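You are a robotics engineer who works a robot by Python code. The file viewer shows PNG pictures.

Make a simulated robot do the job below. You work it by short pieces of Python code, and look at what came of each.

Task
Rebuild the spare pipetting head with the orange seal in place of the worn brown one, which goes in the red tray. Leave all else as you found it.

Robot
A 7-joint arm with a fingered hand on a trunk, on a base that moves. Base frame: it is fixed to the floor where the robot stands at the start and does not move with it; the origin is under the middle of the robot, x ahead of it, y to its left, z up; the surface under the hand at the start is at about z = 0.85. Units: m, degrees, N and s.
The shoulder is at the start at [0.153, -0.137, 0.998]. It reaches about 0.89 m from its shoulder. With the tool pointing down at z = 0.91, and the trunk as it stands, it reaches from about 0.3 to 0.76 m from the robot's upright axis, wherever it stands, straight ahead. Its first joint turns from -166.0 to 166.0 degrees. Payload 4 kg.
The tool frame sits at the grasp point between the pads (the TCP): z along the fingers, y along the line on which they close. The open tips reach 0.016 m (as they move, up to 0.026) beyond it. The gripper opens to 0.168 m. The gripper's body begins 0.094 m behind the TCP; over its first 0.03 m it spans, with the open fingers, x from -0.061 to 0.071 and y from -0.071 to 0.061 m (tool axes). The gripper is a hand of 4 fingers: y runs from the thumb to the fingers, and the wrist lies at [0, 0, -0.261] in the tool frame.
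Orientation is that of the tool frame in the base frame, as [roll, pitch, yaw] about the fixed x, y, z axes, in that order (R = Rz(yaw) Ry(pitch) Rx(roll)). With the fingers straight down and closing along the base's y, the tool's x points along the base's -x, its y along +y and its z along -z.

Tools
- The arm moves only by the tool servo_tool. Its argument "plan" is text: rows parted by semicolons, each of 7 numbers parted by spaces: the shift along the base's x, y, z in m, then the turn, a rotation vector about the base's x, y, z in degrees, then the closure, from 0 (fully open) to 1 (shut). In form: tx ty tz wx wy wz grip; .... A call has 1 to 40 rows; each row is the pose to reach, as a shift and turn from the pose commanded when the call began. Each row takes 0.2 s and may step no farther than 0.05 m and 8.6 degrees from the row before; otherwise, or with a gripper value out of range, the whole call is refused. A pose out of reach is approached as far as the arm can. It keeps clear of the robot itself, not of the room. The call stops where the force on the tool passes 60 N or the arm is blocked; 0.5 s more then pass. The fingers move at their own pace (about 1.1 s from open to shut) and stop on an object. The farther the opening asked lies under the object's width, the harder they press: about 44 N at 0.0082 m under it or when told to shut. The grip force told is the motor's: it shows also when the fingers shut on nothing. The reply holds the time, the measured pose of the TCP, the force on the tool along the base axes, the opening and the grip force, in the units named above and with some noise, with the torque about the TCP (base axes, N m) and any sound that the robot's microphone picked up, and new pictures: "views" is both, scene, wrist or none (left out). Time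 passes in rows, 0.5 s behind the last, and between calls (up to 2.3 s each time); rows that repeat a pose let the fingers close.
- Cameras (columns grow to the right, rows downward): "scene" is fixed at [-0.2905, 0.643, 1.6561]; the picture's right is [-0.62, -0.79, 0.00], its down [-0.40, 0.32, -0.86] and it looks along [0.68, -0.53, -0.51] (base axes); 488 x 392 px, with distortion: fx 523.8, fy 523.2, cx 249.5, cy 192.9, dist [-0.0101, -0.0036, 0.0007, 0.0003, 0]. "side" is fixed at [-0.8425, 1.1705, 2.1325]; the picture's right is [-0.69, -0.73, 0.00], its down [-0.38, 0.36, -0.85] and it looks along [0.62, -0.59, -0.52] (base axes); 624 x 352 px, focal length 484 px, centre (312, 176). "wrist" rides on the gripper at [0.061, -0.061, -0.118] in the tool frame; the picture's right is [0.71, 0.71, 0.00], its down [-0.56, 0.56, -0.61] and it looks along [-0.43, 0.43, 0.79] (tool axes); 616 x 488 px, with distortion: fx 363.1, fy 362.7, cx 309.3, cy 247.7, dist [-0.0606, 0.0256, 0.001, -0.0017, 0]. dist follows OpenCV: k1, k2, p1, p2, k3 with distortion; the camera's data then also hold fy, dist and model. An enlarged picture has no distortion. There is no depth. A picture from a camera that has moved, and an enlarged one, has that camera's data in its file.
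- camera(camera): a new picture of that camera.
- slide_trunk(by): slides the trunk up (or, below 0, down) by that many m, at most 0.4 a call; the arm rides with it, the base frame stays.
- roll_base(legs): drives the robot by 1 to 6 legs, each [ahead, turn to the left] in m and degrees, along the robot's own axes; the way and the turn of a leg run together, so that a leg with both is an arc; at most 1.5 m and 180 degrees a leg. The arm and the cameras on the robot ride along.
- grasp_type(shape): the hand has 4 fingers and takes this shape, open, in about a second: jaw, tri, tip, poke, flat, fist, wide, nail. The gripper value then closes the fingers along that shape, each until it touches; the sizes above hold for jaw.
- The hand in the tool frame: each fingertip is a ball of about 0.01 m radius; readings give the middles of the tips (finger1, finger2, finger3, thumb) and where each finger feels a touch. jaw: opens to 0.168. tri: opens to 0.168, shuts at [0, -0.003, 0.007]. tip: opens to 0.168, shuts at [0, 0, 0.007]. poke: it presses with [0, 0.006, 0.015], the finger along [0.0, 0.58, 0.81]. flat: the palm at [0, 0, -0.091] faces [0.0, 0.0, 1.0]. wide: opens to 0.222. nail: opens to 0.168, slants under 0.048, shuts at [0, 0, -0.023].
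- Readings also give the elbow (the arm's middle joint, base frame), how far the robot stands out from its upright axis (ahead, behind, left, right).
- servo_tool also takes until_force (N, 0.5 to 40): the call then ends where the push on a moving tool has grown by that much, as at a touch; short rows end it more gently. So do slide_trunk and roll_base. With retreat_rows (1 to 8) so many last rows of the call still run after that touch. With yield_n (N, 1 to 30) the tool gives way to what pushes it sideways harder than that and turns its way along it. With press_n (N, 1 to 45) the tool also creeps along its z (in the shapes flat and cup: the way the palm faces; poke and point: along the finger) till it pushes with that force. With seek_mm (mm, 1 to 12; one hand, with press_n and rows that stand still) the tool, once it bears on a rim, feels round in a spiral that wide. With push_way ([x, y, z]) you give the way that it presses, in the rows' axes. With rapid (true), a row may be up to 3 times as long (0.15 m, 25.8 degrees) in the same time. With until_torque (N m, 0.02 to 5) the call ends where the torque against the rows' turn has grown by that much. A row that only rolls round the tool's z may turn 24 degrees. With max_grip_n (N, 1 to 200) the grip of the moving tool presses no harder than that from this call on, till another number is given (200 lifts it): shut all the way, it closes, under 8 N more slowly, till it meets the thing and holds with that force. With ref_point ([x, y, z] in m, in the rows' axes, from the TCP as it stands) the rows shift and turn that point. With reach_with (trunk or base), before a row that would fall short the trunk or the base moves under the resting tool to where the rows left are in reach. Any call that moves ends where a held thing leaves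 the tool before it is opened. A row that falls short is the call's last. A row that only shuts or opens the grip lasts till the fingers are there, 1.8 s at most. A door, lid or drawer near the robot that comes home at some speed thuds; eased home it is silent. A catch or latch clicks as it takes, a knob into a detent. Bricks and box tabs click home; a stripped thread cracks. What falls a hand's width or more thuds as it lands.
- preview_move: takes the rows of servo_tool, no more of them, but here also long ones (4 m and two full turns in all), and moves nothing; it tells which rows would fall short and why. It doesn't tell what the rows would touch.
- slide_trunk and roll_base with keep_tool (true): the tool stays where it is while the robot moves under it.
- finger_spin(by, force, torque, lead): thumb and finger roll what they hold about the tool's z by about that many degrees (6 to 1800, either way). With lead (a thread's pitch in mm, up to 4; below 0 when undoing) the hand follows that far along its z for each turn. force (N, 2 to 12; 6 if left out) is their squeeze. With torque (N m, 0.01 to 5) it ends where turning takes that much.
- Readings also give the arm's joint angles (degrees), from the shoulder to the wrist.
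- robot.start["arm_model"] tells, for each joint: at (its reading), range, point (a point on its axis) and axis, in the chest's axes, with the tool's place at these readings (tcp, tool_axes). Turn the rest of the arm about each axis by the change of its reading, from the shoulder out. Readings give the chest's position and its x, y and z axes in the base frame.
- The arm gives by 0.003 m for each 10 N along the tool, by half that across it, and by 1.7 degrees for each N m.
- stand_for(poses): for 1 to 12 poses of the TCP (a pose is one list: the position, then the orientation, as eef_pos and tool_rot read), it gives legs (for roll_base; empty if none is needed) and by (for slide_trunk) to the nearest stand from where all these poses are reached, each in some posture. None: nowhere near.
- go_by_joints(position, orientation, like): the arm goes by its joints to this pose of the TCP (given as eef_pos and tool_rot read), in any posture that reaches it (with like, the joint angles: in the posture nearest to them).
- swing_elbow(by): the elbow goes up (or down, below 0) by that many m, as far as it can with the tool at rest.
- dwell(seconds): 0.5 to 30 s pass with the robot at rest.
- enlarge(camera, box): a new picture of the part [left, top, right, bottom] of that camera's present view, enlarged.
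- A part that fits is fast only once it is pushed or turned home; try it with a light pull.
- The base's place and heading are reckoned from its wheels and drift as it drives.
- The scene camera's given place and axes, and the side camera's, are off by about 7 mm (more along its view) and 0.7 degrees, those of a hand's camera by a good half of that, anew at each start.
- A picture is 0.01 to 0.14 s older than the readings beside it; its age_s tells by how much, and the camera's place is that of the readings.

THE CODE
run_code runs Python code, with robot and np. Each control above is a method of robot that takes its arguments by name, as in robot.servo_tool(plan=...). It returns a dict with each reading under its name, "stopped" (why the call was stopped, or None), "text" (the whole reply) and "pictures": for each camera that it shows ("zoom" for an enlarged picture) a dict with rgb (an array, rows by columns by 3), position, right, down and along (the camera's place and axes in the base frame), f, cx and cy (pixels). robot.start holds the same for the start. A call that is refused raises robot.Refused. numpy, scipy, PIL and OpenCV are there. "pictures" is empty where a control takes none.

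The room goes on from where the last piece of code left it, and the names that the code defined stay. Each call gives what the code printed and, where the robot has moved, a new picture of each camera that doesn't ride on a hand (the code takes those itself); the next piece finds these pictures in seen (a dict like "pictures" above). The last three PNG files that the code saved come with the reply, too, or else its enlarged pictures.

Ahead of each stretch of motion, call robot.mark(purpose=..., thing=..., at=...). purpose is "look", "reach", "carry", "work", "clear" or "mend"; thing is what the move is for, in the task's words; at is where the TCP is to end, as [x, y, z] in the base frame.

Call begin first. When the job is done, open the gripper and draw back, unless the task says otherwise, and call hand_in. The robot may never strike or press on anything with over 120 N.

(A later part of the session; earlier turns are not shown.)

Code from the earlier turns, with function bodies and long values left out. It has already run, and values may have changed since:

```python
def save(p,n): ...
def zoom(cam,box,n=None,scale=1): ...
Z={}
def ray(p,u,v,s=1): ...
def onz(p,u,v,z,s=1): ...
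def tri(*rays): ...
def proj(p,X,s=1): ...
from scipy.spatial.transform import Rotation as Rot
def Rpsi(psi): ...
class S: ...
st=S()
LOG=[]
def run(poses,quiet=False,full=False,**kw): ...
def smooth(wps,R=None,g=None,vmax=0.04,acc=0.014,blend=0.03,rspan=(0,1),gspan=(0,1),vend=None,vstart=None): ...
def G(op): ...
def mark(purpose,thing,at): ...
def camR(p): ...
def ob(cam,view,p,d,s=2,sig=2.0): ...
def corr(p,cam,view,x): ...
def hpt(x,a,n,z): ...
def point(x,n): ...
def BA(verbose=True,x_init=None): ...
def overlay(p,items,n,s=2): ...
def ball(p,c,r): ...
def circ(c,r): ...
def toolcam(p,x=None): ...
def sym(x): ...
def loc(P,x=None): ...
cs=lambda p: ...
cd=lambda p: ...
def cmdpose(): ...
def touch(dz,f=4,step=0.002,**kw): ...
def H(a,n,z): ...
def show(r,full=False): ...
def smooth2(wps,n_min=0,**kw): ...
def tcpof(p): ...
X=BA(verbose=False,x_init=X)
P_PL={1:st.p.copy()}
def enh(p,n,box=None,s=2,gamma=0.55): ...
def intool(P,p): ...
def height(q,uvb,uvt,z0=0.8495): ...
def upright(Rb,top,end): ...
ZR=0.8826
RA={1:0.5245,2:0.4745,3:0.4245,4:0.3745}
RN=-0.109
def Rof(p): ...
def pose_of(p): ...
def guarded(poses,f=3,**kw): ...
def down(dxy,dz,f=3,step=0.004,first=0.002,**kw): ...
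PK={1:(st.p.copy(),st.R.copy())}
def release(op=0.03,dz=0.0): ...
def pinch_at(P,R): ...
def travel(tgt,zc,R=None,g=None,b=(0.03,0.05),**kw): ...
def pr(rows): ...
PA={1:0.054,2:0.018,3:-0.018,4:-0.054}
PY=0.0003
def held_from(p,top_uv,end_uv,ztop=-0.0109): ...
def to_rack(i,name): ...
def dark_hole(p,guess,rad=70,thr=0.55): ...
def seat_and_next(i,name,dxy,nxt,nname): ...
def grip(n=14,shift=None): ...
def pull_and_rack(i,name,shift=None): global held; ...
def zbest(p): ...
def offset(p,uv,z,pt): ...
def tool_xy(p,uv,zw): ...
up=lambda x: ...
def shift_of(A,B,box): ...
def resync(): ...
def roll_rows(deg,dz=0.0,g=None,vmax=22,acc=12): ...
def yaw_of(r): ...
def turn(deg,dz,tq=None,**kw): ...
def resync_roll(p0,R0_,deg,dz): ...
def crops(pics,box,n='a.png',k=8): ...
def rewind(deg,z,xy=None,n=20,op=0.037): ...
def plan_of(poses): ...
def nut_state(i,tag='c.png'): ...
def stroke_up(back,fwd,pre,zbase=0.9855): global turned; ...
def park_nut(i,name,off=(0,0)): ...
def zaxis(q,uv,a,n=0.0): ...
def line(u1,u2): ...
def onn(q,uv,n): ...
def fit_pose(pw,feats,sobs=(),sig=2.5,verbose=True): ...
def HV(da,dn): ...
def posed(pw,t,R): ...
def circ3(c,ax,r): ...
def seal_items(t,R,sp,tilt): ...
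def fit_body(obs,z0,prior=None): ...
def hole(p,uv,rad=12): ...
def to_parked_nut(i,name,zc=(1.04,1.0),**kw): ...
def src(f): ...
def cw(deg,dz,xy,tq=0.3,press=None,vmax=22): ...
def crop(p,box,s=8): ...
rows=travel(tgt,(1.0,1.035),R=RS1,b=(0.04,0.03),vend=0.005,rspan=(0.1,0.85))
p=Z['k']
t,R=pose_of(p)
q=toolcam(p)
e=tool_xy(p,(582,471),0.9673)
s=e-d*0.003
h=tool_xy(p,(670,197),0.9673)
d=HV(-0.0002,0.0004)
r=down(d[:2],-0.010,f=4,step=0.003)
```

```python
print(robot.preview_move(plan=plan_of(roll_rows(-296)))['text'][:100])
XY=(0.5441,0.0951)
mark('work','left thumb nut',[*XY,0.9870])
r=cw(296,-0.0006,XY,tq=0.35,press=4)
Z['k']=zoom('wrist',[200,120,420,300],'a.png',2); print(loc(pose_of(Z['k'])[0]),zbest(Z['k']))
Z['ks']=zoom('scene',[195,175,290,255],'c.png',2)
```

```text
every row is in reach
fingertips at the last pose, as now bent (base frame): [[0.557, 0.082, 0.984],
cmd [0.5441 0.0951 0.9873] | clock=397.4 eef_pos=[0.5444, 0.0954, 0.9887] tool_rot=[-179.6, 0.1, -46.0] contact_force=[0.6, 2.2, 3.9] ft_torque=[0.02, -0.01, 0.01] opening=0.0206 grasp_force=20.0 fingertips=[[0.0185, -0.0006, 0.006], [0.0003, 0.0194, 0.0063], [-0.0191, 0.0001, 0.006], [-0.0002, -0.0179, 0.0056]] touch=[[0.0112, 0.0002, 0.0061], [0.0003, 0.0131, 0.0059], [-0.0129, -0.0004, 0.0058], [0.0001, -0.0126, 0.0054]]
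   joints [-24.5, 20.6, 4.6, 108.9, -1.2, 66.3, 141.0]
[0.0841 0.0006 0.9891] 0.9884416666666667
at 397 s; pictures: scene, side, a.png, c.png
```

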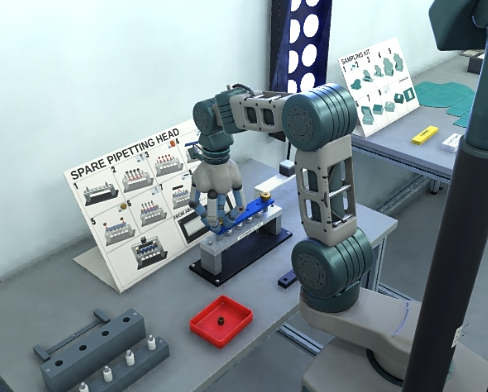

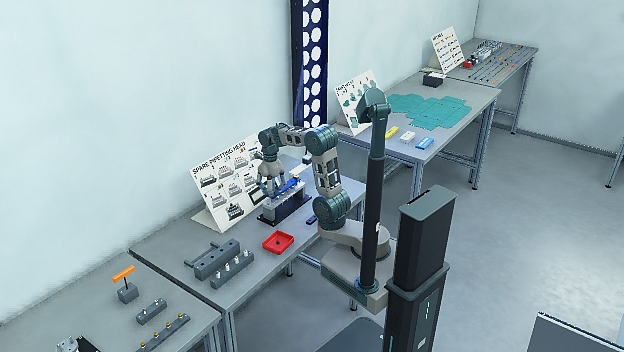

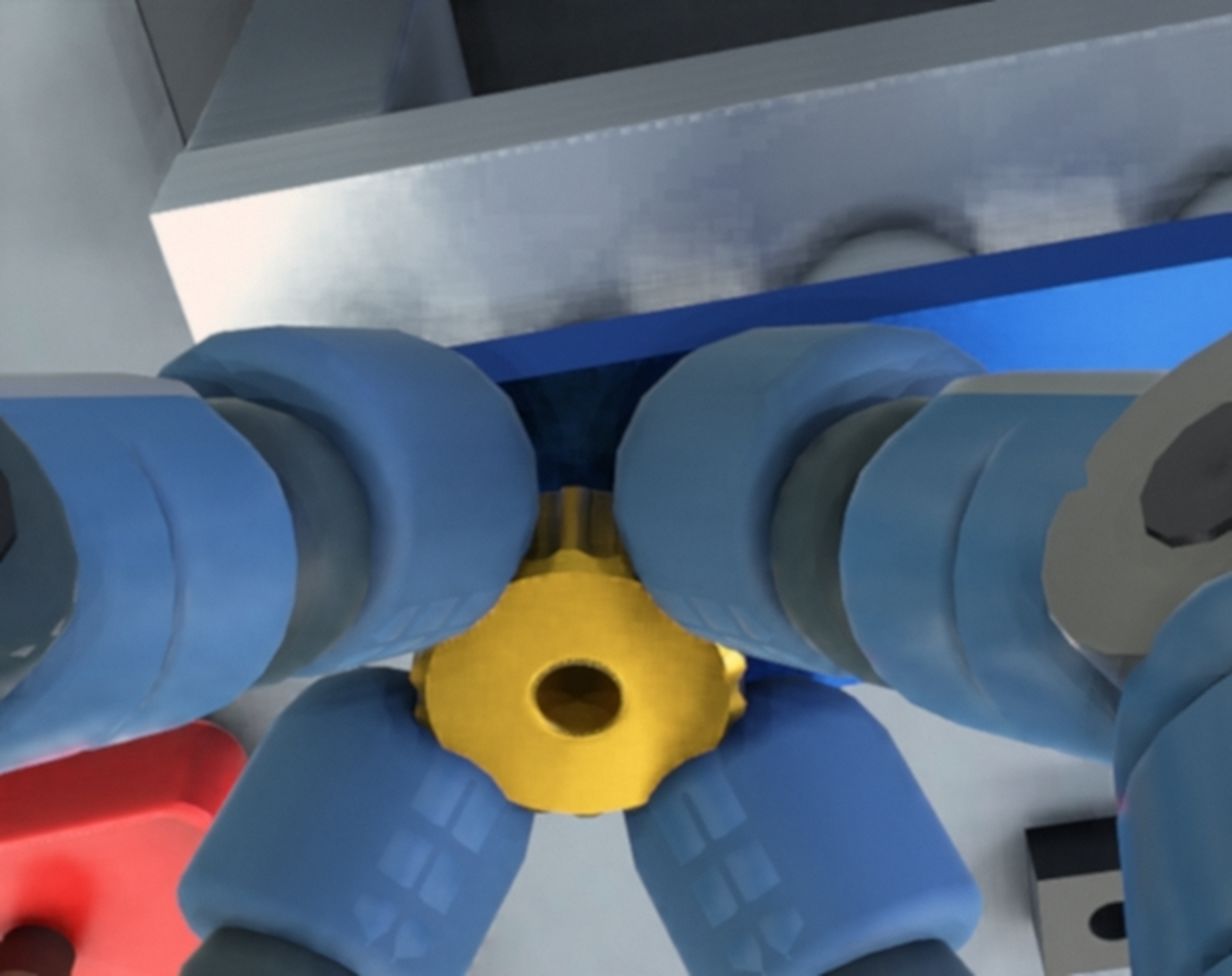

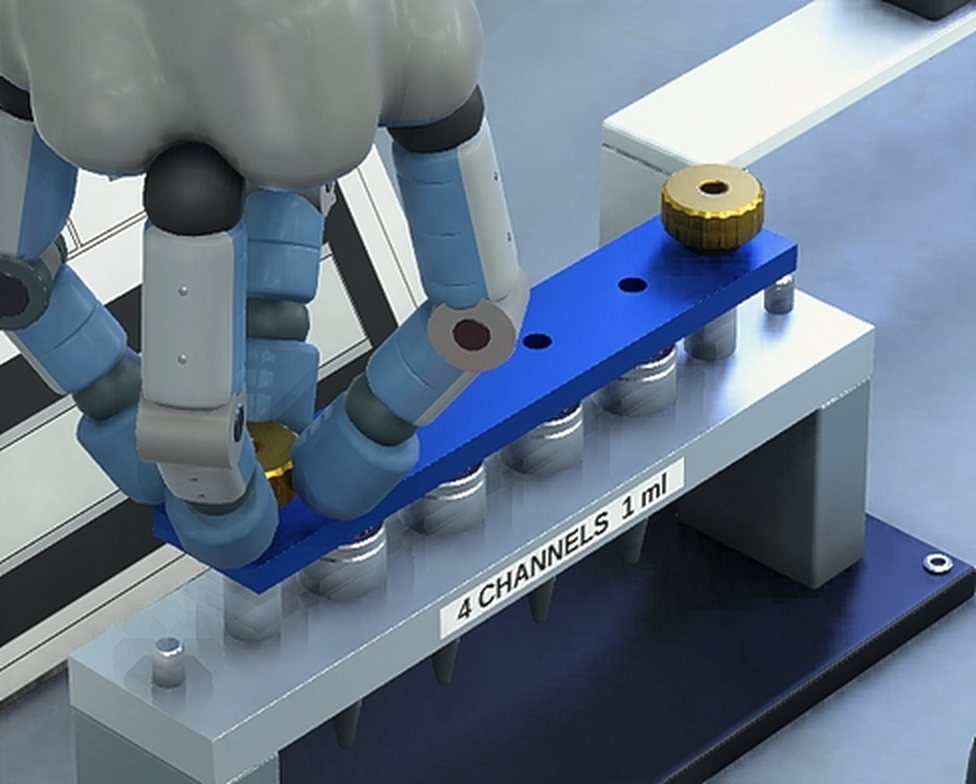

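```python
XY=(0.5440,0.0953)
print(robot.preview_move(plan=plan_of(roll_rows(308)))['text'][:100])
for z in (0.9880,0.9876,0.9872):
    r=rewind(308,z,XY); print(r['joint angles'])
    if r['stopped']: break
    r=cw(308,-0.0009,XY,tq=0.25)
    Z['k']=zoom('wrist',[200,120,420,300],'a.png',2); print(loc(pose_of(Z['k'])[0]),zbest(Z['k']))
    if r['stopped'] or abs(r['ft_torque'][2])>0.085 or np.linalg.norm(r['contact_force'])>7: break
Z['ks']=zoom('scene',[195,175,290,255],'c.png',2)
```

```text
every row is in reach
fingertips at the last pose, as now bent (base frame): [[0.542, 0.077, 0.981],
cmd [0.544  0.0953 0.988 ] | clock=402.9 eef_pos=[0.5443, 0.0958, 0.9888] tool_rot=[179.8, 0.2, -97.8] contact_force=[-0.8, 1.4, 0.6] ft_torque=[0.01, 0.01, -0.02] opening=0.0211 grasp_force=14.0 fingertips=[[0.0203, -0.0003, 0.0049], [-0.0008, 0.0204, 0.0073], [-0.0198, 0.0003, 0.007], [-0.0005, -0.0193, 0.0067]] touch=[[0.0131, -0.0007, 0.0063], [0.0011, 0.0131, 0.0066], [-0.0131, 0.0011, 0.0078], [-0.0013, -0.0129, 0.0053]]
[16.0, -39.3, 8.9, 103.8, -0.4, 67.3, -148.5]
cmd [0.544  0.0953 0.9871] | clock=406.5 eef_pos=[0.5443, 0.096, 0.9867] tool_rot=[-179.8, 0.5, -45.8] contact_force=[-1.6, 3.9, -0.3] ft_torque=[0.01, 0.05, 0.03] opening=0.0208 grasp_force=20.2 fingertips=[[0.0199, 0.0006, 0.0062], [-0.0004, 0.0194, 0.0075], [-0.0198, 0.0003, 0.007], [-0.0005, -0.0193, 0.0067]] touch=[[0.0129, 0.0, 0.0054], [0.0002, 0.013, 0.0075], [-0.0124, 0.0, 0.007], [0.0003, -0.0129, 0.0053]]
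   joints [-25.4, 22.0, 5.0, 108.9, -1.2, 66.1, 140.5]
[ 0.0856 -0.0001  0.9875] 0.9871
cmd [0.544  0.0953 0.9876] | clock=412.3 eef_pos=[0.545, 0.0958, 0.9884] tool_rot=[180.0, 0.0, -97.8] contact_force=[1.3, -0.9, -0.3] ft_torque=[-0.02, 0.01, -0.01] opening=0.0211 grasp_force=14.2 fingertips=[[0.0182, 0.0008, 0.0074], [0.0001, 0.02, 0.0072], [-0.019, 0.0005, 0.0062], [-0.0005, -0.0193, 0.0067]] touch=[[0.0133, 0.0001, 0.007], [0.0007, 0.014, 0.0067], [-0.0122, 0.0001, 0.0055], [-0.0006, -0.0126, 0.0058]]
[16.4, -40.1, 9.1, 103.7, 0.1, 67.2, -148.8]
cmd [0.544  0.0953 0.9867] | clock=415.9 eef_pos=[0.5443, 0.0954, 0.9878] tool_rot=[-179.8, 0.4, -45.8] contact_force=[-1.1, 3.3, -0.1] ft_torque=[-0.01, 0.02, 0.01] opening=0.0211 grasp_force=19.8 fingertips=[[0.0186, -0.0002, 0.0064], [0.0, 0.02, 0.0065], [-0.019, 0.0005, 0.0062], [-0.0005, -0.0193, 0.0067]] touch=[[0.0115, -0.0015, 0.0061], [0.0008, 0.0129, 0.0062], [-0.0133, 0.0007, 0.0064], [-0.0006, -0.0122, 0.0057]]
   joints [-24.7, 21.1, 5.0, 109.0, -1.4, 66.1, 140.7]
[0.0847 0.0008 0.986 ] 0.9868
cmd [0.544  0.0953 0.9872] | clock=421.6 eef_pos=[0.5447, 0.0951, 0.988] tool_rot=[-180.0, 0.3, -97.7] contact_force=[1.9, 0.5, -0.1] ft_torque=[0.0, 0.02, 0.07] opening=0.0225 grasp_force=19.6 fingertips=[[0.0196, 0.0001, 0.0074], [0.0, 0.02, 0.0065], [-0.019, 0.0005, 0.0062], [-0.0005, -0.0183, 0.0049]] touch=[[0.0126, 0.0011, 0.0076], [0.0002, 0.0141, 0.0052], [-0.0129, 0.0009, 0.0056], [-0.0001, -0.0121, 0.0046]]
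[15.9, -39.1, 8.8, 104.2, -0.5, 66.9, -148.7]
cmd [0.544  0.0953 0.9863] | clock=425.4 eef_pos=[0.5444, 0.0958, 0.9868] tool_rot=[-179.8, 0.4, -45.6] contact_force=[-0.6, 0.8, -0.1] ft_torque=[-0.04, 0.0, 0.01] opening=0.0228 grasp_force=19.8 fingertips=[[0.0196, 0.0001, 0.0074], [0.0, 0.02, 0.0065], [-0.019, 0.0005, 0.0062], [-0.0002, -0.0188, 0.0053]] touch=[[0.0136, -0.0013, 0.0064], [0.0001, 0.014, 0.0062], [-0.0129, 0.001, 0.0055], [-0.0013, -0.0117, 0.0052]]
   joints [-25.4, 21.8, 5.2, 108.9, -1.0, 66.0, 140.1]
[ 0.085  -0.0004  0.9865] 0.9864666666666667
at 425 s; pictures: scene, side, a.png, c.png
```

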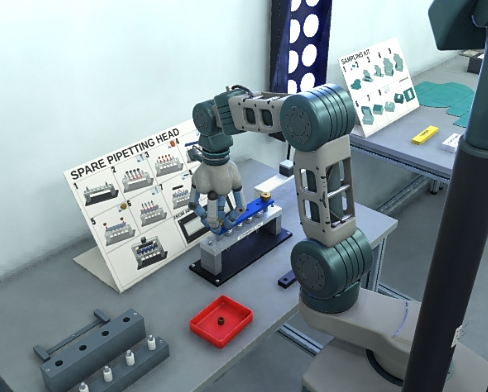

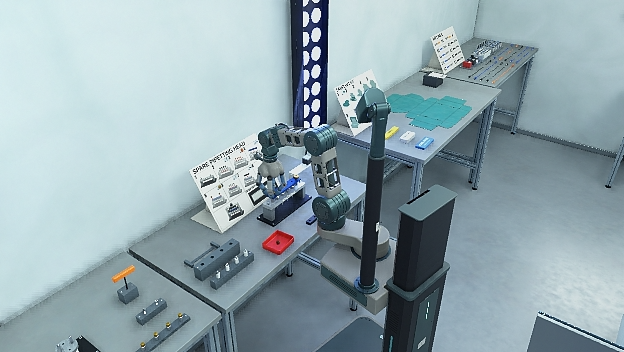

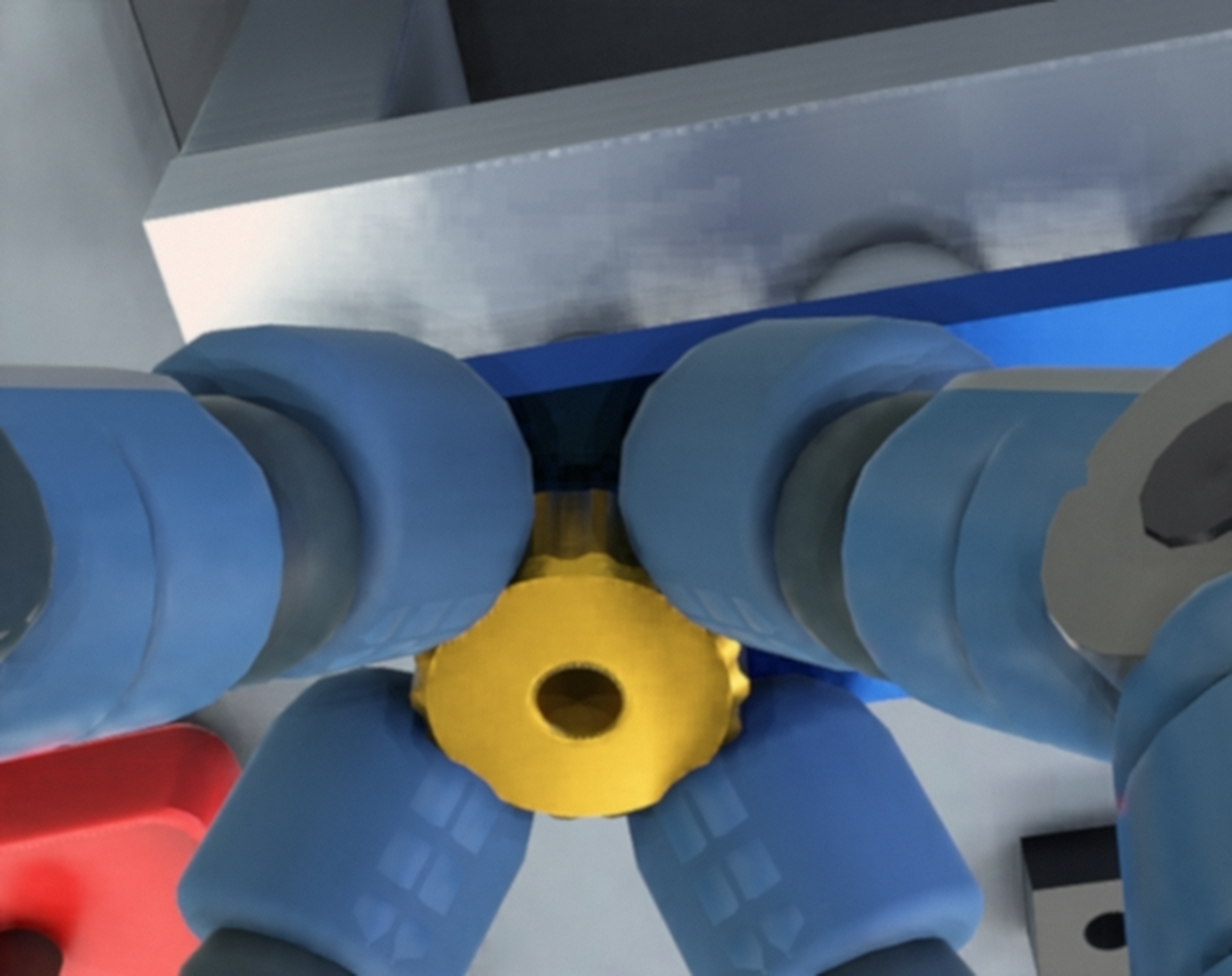

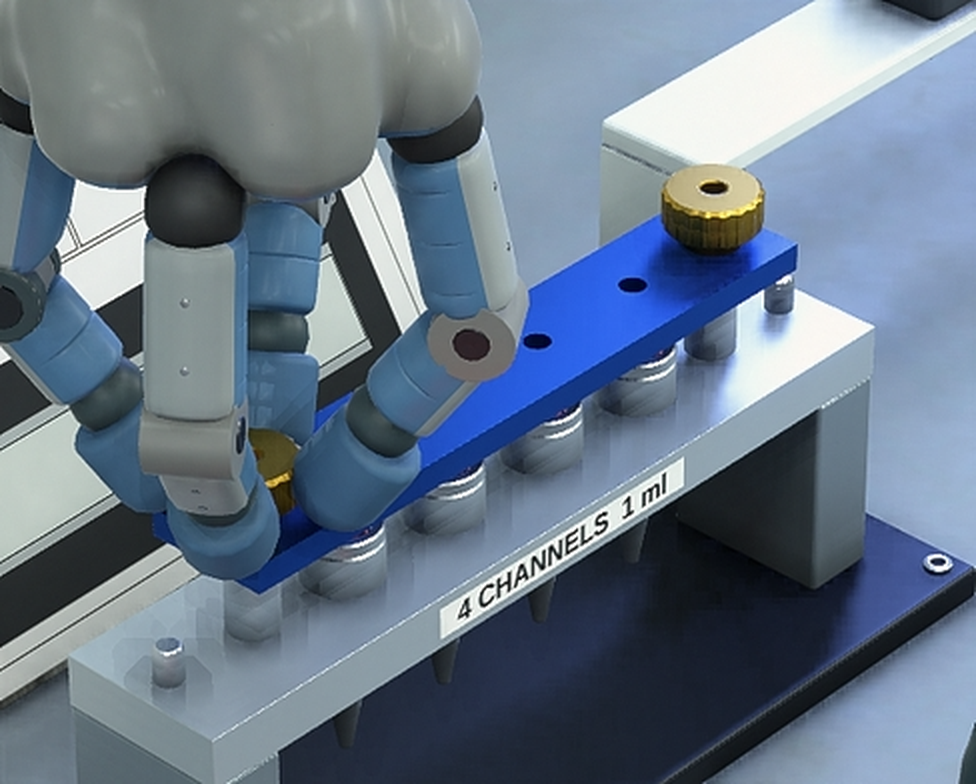

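```python
r=rewind(308,0.9870,XY)
rows=roll_rows(-325,vmax=12); print(len(rows),robot.preview_move(plan=plan_of(rows))['text'][:60])
r=cw(325,-0.0006,XY,tq=0.24,vmax=11)
Z['k']=zoom('wrist',[200,120,420,300],'a.png',2); print(loc(pose_of(Z['k'])[0]),zbest(Z['k']))
Z['ks']=zoom('scene',[195,175,290,255],'c.png',2)
```

```text
cmd [0.544  0.0953 0.987 ] | clock=431.0 eef_pos=[0.5446, 0.0944, 0.986] tool_rot=[-179.9, 0.3, -97.7] contact_force=[-0.9, 0.2, 0.6] ft_torque=[-0.02, 0.06, 0.04] opening=0.0206 grasp_force=20.2 fingertips=[[0.0183, -0.0004, 0.0075], [-0.0007, 0.0188, 0.0064], [-0.0197, -0.0004, 0.0055], [-0.0005, -0.0189, 0.0065]] touch=[[0.0126, 0.0003, 0.0079], [-0.0009, 0.0133, 0.0085], [-0.0144, -0.0008, 0.006], [0.0, -0.0129, 0.0054]]
28 every row is in reach
fingertips at the last pose, as now be
   commanded turn 170.30362150199318 measured 170.74618011825635
cmd [0.5447 0.0974 0.9861] | clock=435.4 eef_pos=[0.5446, 0.0981, 0.986] tool_rot=[179.5, 0.0, 72.8] contact_force=[0.3, 1.8, -0.7] ft_torque=[-0.07, -0.12, 0.06] opening=0.022 grasp_force=19.1 fingertips=[[0.0161, 0.0, 0.0053], [0.0, 0.0205, 0.0071], [-0.0218, -0.0001, 0.0072], [-0.0005, -0.0189, 0.0065]] touch=[[0.01, 0.0018, 0.0043], [-0.0054, 0.019, 0.016], [-0.0169, -0.0012, 0.0078], [-0.0012, -0.0131, 0.0058]]
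    stopped in row 20: the torque grew by the amount asked; the commanded pose is now the measured one
   joints [-8.3, -5.0, 3.4, 111.0, 0.6, 65.3, 30.0]
[0.0879 0.0017 0.9853] 0.9855916666666666
at 435 s; pictures: scene, side, a.png, c.png
```

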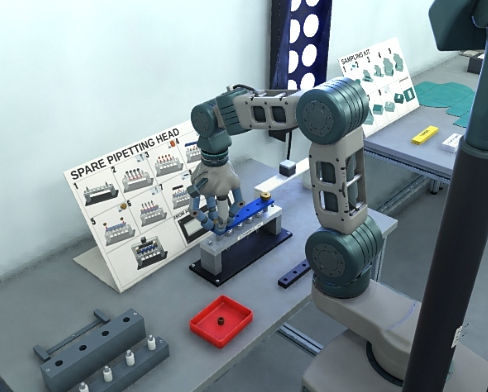

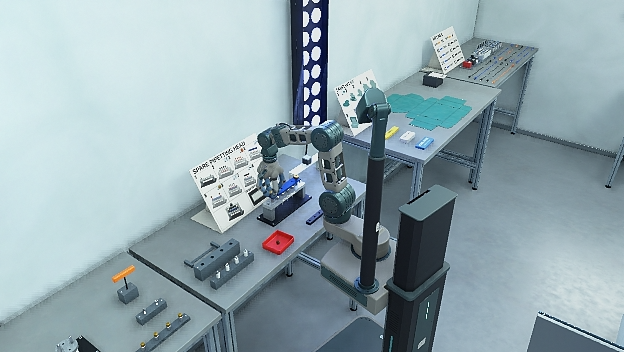

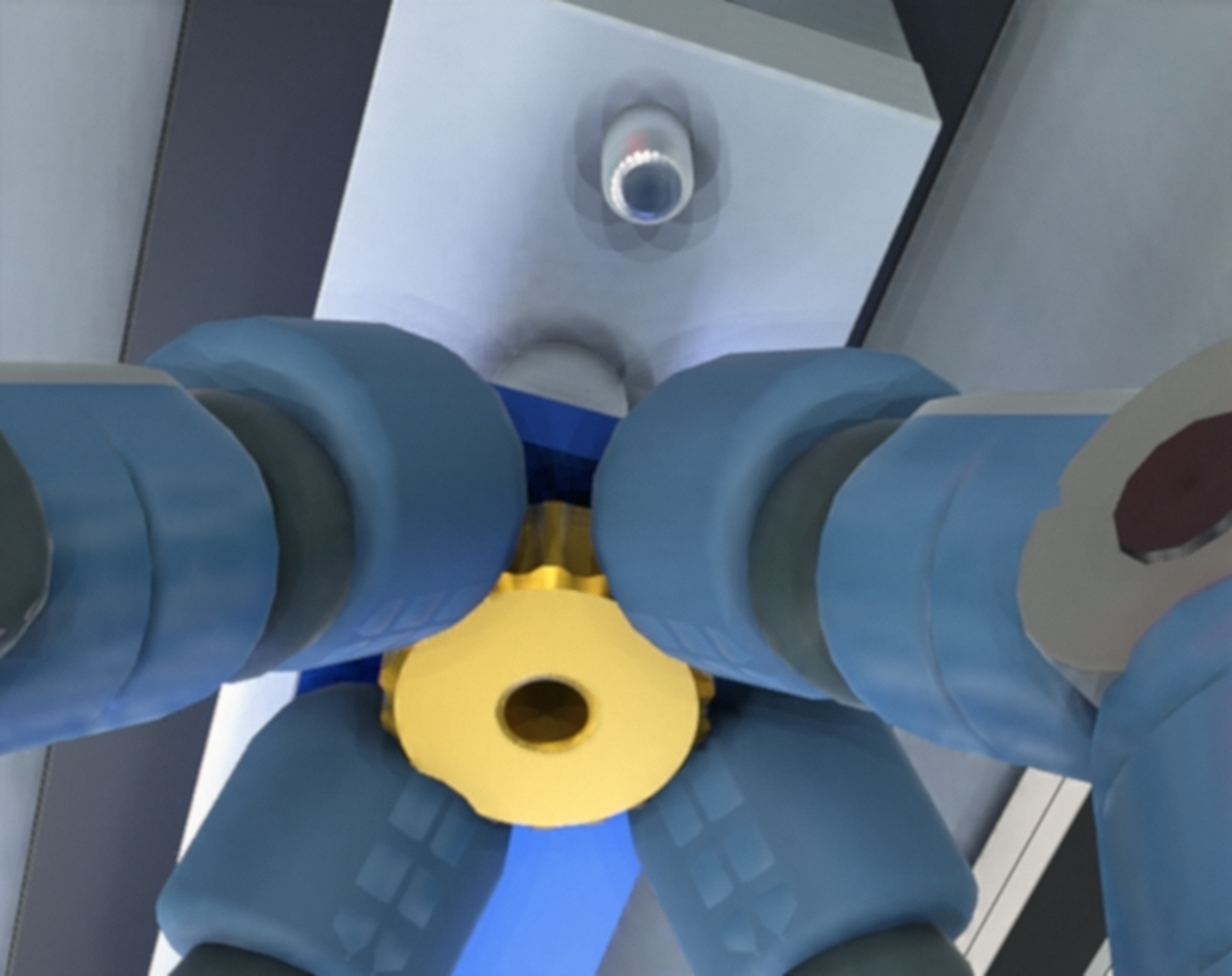

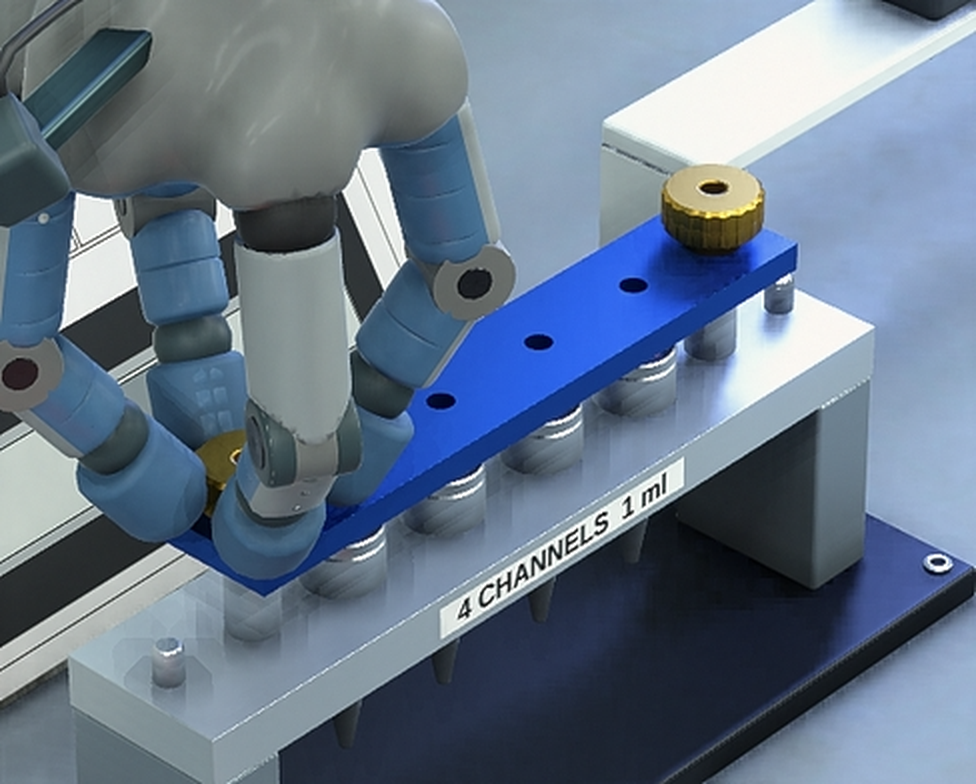

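```python
p=Z['k']; t,R=pose_of(p); n=tool_xy(p,(546,712),0.9835); print(n,R@n,loc(t+R@n), st.p+R@n)
print(Rot.from_matrix(st.R).as_euler('xyz',degrees=True))
B=cmdpose(); print(B)
mark('mend','left thumb nut',[*XY,0.9877])
# commanded pose is now the measured one: tilt included
Rm=Rot.from_euler('xyz',LOG[-1]['tool_rot'],degrees=True).as_matrix()
for k in range(3):
    pp=zoom('wrist',[200,120,420,300]); tt,RR=pose_of(pp); print(tt,Rot.from_matrix(RR).as_euler('xyz',degrees=True))
print(robot.preview_move(plan=f"0 0 0 0 0 0 {G(0.168)}")['text'])
```

```text
[-0.0028 -0.0006  0.0021] [-0.0014 -0.0025 -0.0021] [ 0.0857 -0.0001  0.9833] [0.5433 0.095  0.984 ]
[180.       0.      72.3559]
[[0.5496 0.1126 0.9808]
 [0.5638 0.0914 0.9788]
 [0.5382 0.0764 0.9788]
 [0.5266 0.103  0.9798]]
[0.5464 0.0987 0.9853] [179.4983   0.1044  72.7242]
[0.5464 0.0987 0.9853] [179.4983   0.1044  72.7242]
[0.5464 0.0987 0.9853] [179.4983   0.1044  72.7242]
every row is in reach
fingertips at the last pose, as now bent (base frame): [[0.55, 0.113, 0.981], [0.564, 0.091, 0.979], [0.538, 0.076, 0.979], [0.527, 0.103, 0.98]]
at 435 s; pictures: scene, side, 643_zoom.png, 644_zoom.png, 645_zoom.png
```

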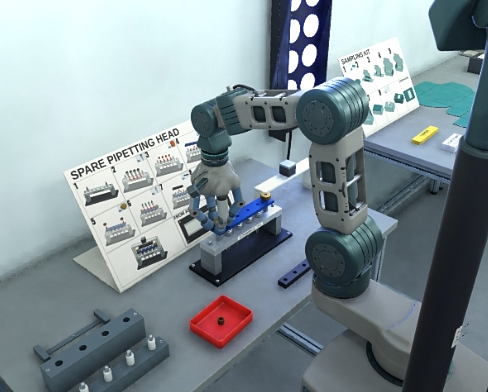

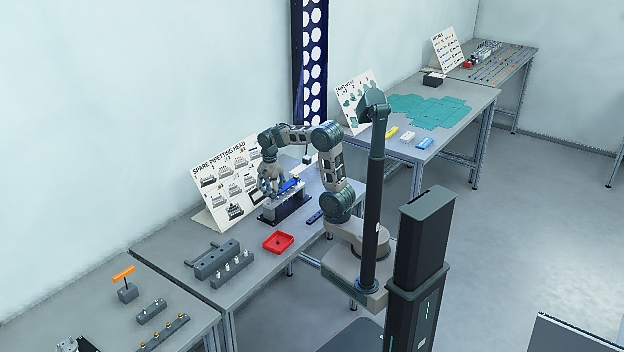

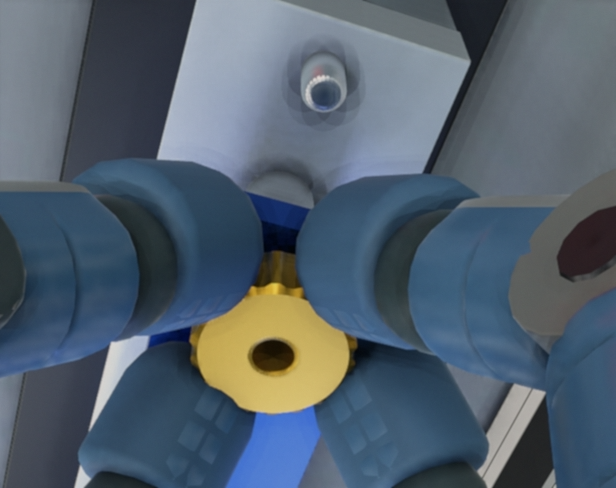

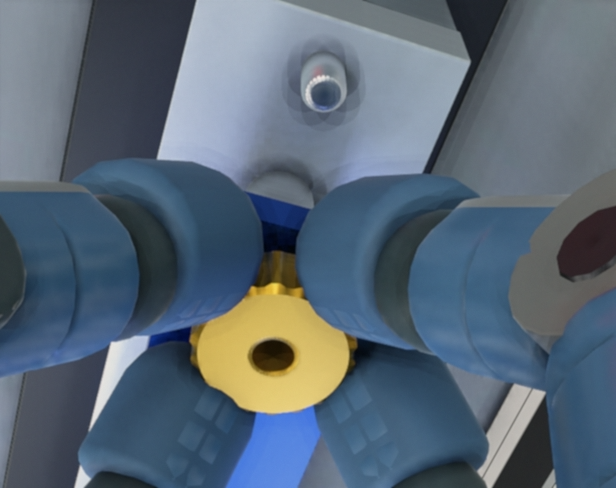

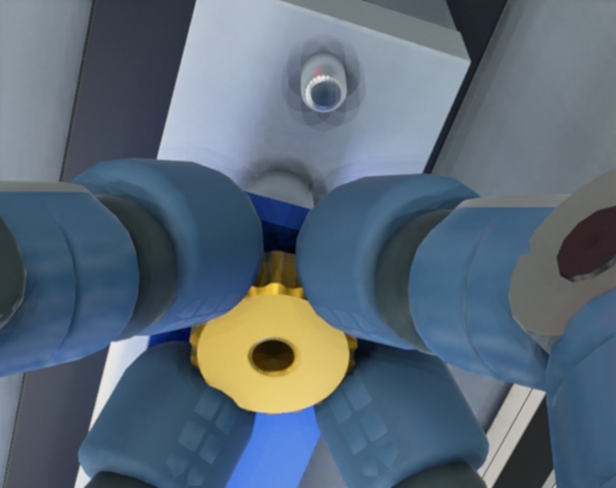

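```python
st.R=Rot.from_euler('xyz',[179.6,0.05,72.7],degrees=True).as_matrix()
XY=(0.5437,0.0951); P=np.r_[XY,0.9878]
Rs=[Rot.from_euler('xyz',[180,0,72.7+a],degrees=True).as_matrix() for a in (6,20,38,50)]
rows=[(st.p.copy(),st.R,G(0.037))]+[(P,R_,G(0.037)) for R_ in Rs]+[(P,Rs[-1],1.0)]
r=run(rows,max_grip_n=20)
Z['g']=zoom('wrist',[200,120,420,300],'b.png',2)
mark('work','left thumb nut',P)
r=cw(175,-0.0003,XY,tq=0.24,vmax=8)
Z['k']=zoom('wrist',[200,120,420,300],'a.png',2); print(loc(pose_of(Z['k'])[0]),zbest(Z['k']))
Z['ks']=zoom('scene',[195,175,290,255],'c.png',2)
```

```text
cmd [0.5437 0.0951 0.9878] | clock=438.4 eef_pos=[0.5439, 0.0953, 0.9876] tool_rot=[-179.6, 0.3, 122.7] contact_force=[-1.3, -0.7, 0.2] ft_torque=[0.02, -0.02, 0.01] opening=0.02 grasp_force=14.5 fingertips=[[0.0206, -0.0002, 0.0072], [0.0, 0.0205, 0.0071], [-0.019, 0.0003, 0.0071], [-0.0003, -0.0191, 0.0069]] touch=[[0.0131, -0.0007, 0.0069], [0.0005, 0.0132, 0.0062], [-0.013, 0.0005, 0.0069], [0.0, -0.0127, 0.0078]]
   commanded turn -150.2848278175994 measured -150.59950171758302
cmd [0.5434 0.0956 0.9869] | clock=444.2 eef_pos=[0.5438, 0.0959, 0.9869] tool_rot=[-179.6, 0.1, -27.9] contact_force=[0.3, 0.0, 0.1] ft_torque=[-0.01, 0.01, 0.09] opening=0.0203 grasp_force=20.3 fingertips=[[0.0189, 0.0003, 0.0065], [0.0003, 0.019, 0.0061], [-0.0185, -0.0005, 0.0064], [0.0002, -0.0189, 0.0062]] touch=[[0.0123, -0.0001, 0.0068], [-0.0002, 0.0133, 0.0059], [-0.0127, -0.0003, 0.0061], [0.0005, -0.0124, 0.0054]]
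    stopped in row 21: the torque grew by the amount asked; the commanded pose is now the measured one
   joints [-22.7, 17.9, 4.3, 109.7, -1.0, 65.9, 123.6]
[ 0.0856 -0.0001  0.9884] 0.9874833333333334
at 444 s; pictures: scene, side, b.png, a.png, c.png
```

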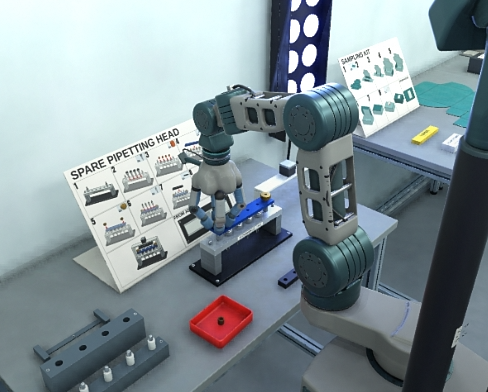

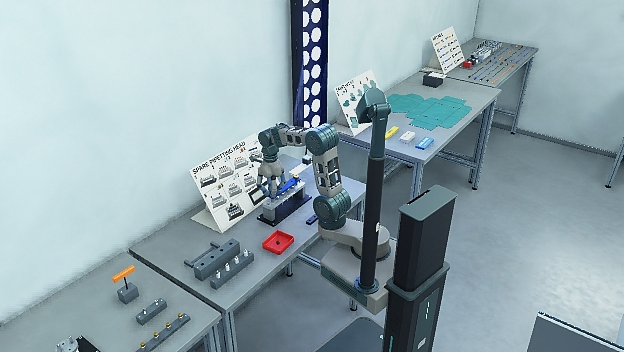

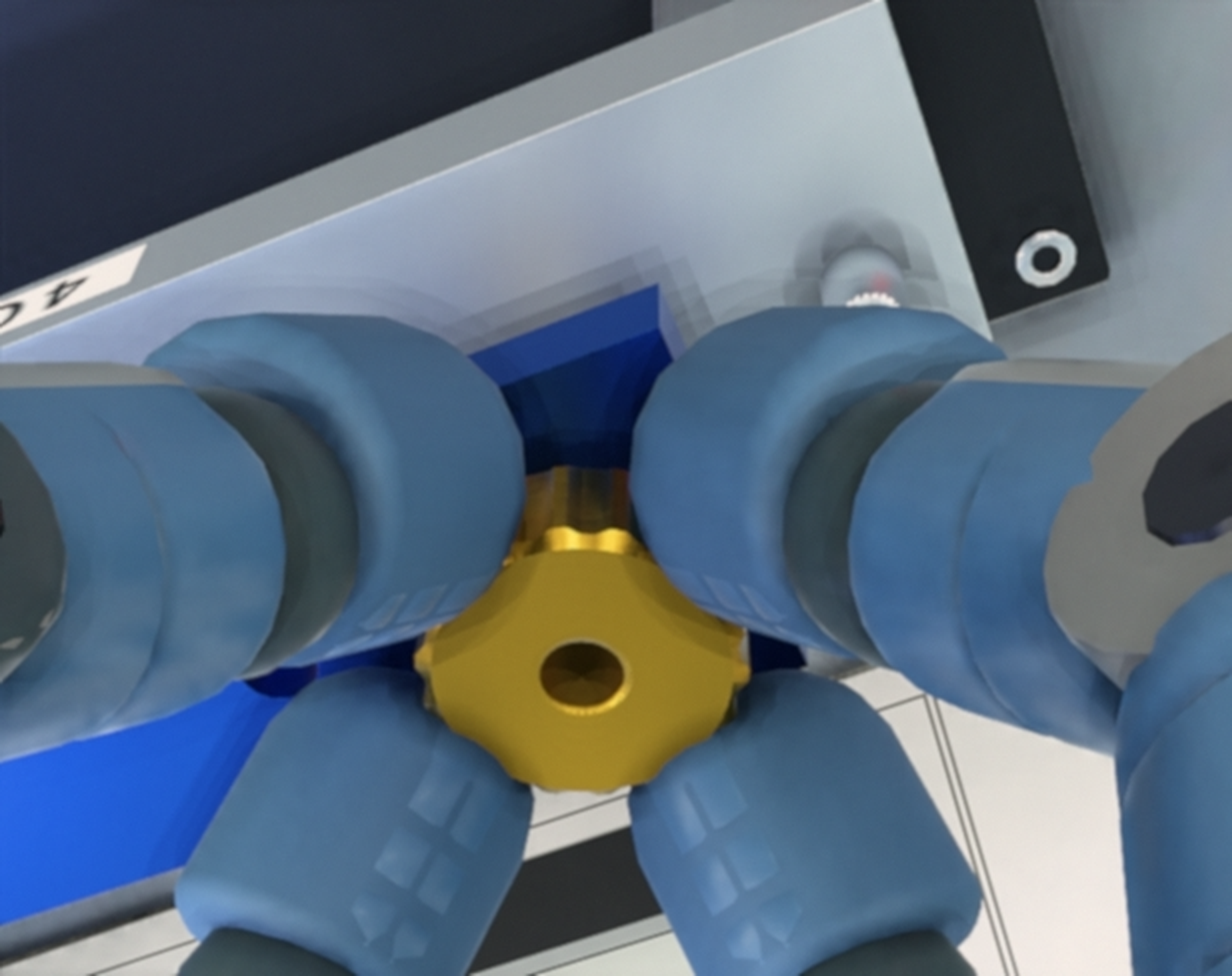

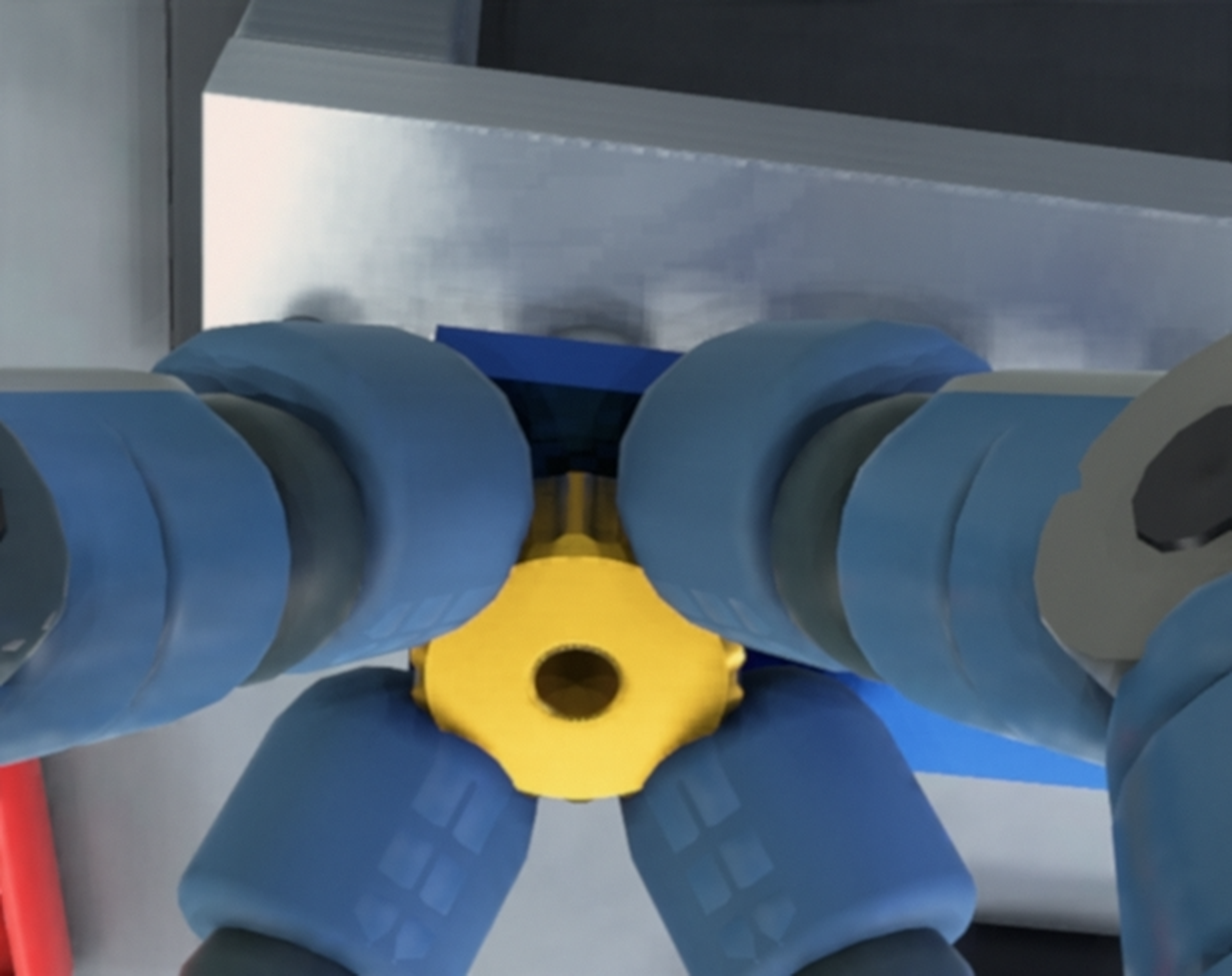

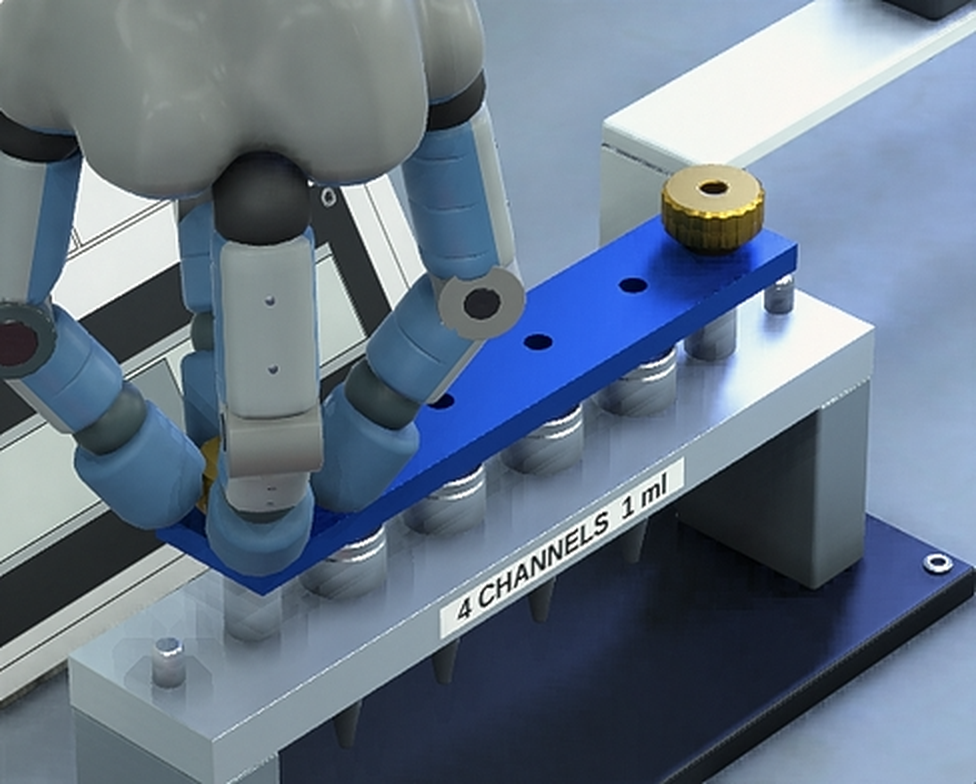

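```python
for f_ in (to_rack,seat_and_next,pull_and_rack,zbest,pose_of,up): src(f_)
print(PK,{k:loc(v) for k,v in PK.items()}); print(P_PL,{k:loc(v) for k,v in P_PL.items()}); print(PY,RA,PA,ZR)
Z['rk']=zoom('scene',[60,320,180,392],'a.png',2)
```

```text
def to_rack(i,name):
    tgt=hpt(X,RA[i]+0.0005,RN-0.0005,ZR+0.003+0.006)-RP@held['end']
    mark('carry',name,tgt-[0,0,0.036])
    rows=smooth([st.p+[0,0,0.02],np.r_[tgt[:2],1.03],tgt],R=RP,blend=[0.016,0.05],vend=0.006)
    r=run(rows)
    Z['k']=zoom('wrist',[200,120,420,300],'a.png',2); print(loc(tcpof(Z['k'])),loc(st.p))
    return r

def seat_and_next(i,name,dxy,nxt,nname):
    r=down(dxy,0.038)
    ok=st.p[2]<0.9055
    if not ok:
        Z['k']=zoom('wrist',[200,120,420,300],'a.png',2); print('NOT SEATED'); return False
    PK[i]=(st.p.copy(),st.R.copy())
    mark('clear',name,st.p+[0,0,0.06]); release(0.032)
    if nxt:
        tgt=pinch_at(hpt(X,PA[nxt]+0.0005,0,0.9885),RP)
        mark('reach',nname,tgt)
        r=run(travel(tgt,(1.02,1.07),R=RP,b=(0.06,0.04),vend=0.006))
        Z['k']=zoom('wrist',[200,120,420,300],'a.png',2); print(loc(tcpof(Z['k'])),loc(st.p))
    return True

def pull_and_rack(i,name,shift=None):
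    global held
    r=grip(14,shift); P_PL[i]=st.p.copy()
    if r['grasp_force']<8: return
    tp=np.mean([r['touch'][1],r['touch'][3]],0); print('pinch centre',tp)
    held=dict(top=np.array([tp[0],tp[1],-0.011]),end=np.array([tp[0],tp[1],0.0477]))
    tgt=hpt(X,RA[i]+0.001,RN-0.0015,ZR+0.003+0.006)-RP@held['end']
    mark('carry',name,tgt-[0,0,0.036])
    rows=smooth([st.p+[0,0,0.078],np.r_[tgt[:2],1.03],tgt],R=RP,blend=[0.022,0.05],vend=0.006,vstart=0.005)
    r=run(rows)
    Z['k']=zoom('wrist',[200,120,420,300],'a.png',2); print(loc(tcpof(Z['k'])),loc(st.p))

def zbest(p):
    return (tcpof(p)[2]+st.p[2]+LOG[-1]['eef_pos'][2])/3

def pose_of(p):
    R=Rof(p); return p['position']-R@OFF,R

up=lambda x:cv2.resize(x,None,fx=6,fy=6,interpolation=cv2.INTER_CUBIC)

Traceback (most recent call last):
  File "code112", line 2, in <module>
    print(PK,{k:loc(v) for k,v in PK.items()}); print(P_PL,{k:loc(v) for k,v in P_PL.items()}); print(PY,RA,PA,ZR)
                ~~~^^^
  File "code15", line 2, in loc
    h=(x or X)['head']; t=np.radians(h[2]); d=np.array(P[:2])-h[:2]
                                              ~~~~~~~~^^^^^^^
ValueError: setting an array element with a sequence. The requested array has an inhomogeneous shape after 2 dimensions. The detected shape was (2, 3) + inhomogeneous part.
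at 444 s; pictures: none, as the robot has not moved
```

```python
for k,v in PK.items(): print(k,v[0],loc(v[0]),Rot.from_matrix(v[1]).as_euler('xyz',degrees=True))
for k,v in P_PL.items(): print(k,v,loc(v))
print(PY,RA,RN,PA,ZR)
Z['rk']=zoom('scene',[60,320,180,392],'a.png',2)
```

```text
1 [0.3577 0.5065 0.9033] [ 0.5223 -0.1128  0.9033] [177.5613   0.3901 120.044 ]
2 [0.3686 0.4598 0.9048] [ 0.4744 -0.1102  0.9048] [180.       0.     120.0523]
3 [0.3772 0.4102 0.9027] [ 0.4242 -0.1104  0.9027] [180.       0.     120.0523]
4 [0.3858 0.363  0.9033] [ 0.3761 -0.1102  0.9033] [180.       0.     120.0523]
1 [0.5502 0.0649 0.9885] [ 0.0539 -0.0005  0.9885]
2 [0.5553 0.0284 0.9885] [ 0.017  -0.0018  0.9885]
3 [ 0.563  -0.0057  0.9885] [-0.0179 -0.0002  0.9885]
4 [ 0.5675 -0.0404  0.9885] [-0.0528 -0.0018  0.9885]
0.0003 {1: 0.5245, 2: 0.4745, 3: 0.4245, 4: 0.3745} -0.109 {1: 0.054, 2: 0.018, 3: -0.018, 4: -0.054} 0.8826
at 444 s; pictures: a.png
```

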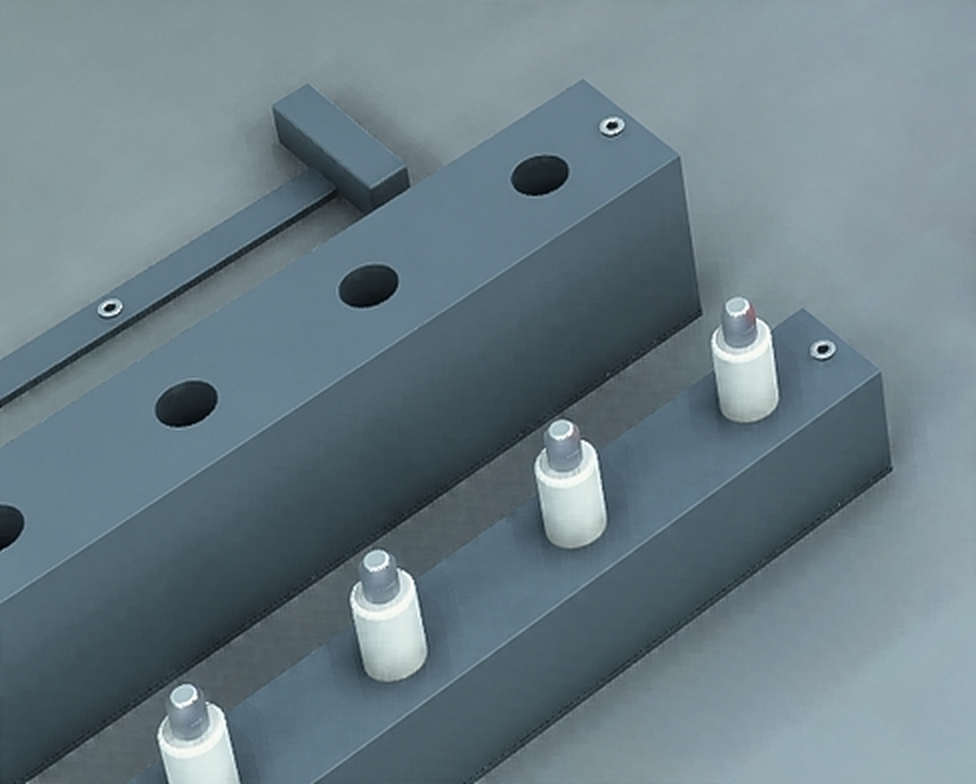

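```python
st.R=Rot.from_euler('xyz',[-179.7,0.1,-27.8],degrees=True).as_matrix()
up1=hpt(X,0.11,-0.012,1.04)
mark('clear','left thumb nut',up1)
r=release(0.04)
r=run(smooth([st.p+[0,0,0.04],up1],R=Rot.from_euler('xyz',[180,0,12],degrees=True).as_matrix(),g=G(0.08),blend=0.02,rspan=(0.2,1),gspan=(0.4,1)))
tgt=PK[4][0].copy(); tgt[2]=0.9035
mark('reach','plunger 4',tgt)
r=robot.grasp_type(shape='tip'); st.g=0; show(r)
p_,R_=resync(); print(p_,st.p,Rot.from_matrix(R_).as_euler('xyz',degrees=True))
Z['ks']=zoom('scene',[195,175,290,255],'c.png',2)
```

```text
cmd [0.5434 0.0956 0.9869] | clock=445.1 eef_pos=[0.5438, 0.0958, 0.9867] tool_rot=[-179.6, 0.1, -28.1] contact_force=[-0.9, 0.2, -1.0] ft_torque=[-0.03, -0.01, 0.0] opening=0.0413 grasp_force=0.0 fingertips=[[0.0296, -0.0004, 0.0067], [-0.0004, 0.0287, 0.0068], [-0.029, 0.0004, 0.006], [0.0003, -0.0297, 0.0057]]
    mean force: [0.17, 0.17, 0.4]
cmd [0.529  0.1181 1.04  ] | clock=447.2 eef_pos=[0.5291, 0.1181, 1.0398] tool_rot=[180.0, -0.1, 11.6] contact_force=[0.2, -0.6, 0.2] ft_torque=[0.03, -0.02, 0.0] opening=0.0792 grasp_force=0.0 fingertips=[[0.0488, -0.0001, 0.0078], [0.0, 0.0487, 0.0073], [-0.0488, -0.0002, 0.0071], [-0.0002, -0.0494, 0.0064]]
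cmd [0.529  0.1181 1.04  ] | clock=448.1 eef_pos=[0.5293, 0.1181, 1.0397] tool_rot=[180.0, -0.1, 11.5] contact_force=[1.7, -0.1, 0.1] ft_torque=[-0.01, 0.0, 0.0] opening=0.1664 grasp_force=0.0 fingertips=[[0.118, 0.0001, -0.0077], [0.0005, 0.092, 0.0067], [-0.1201, -0.0007, -0.01], [0.0001, -0.0931, 0.0061]]
[0.5291 0.1179 1.0397] [0.529  0.1181 1.04  ] [-179.6751   -0.3012   11.7725]
at 448 s; pictures: scene, side, c.png
```

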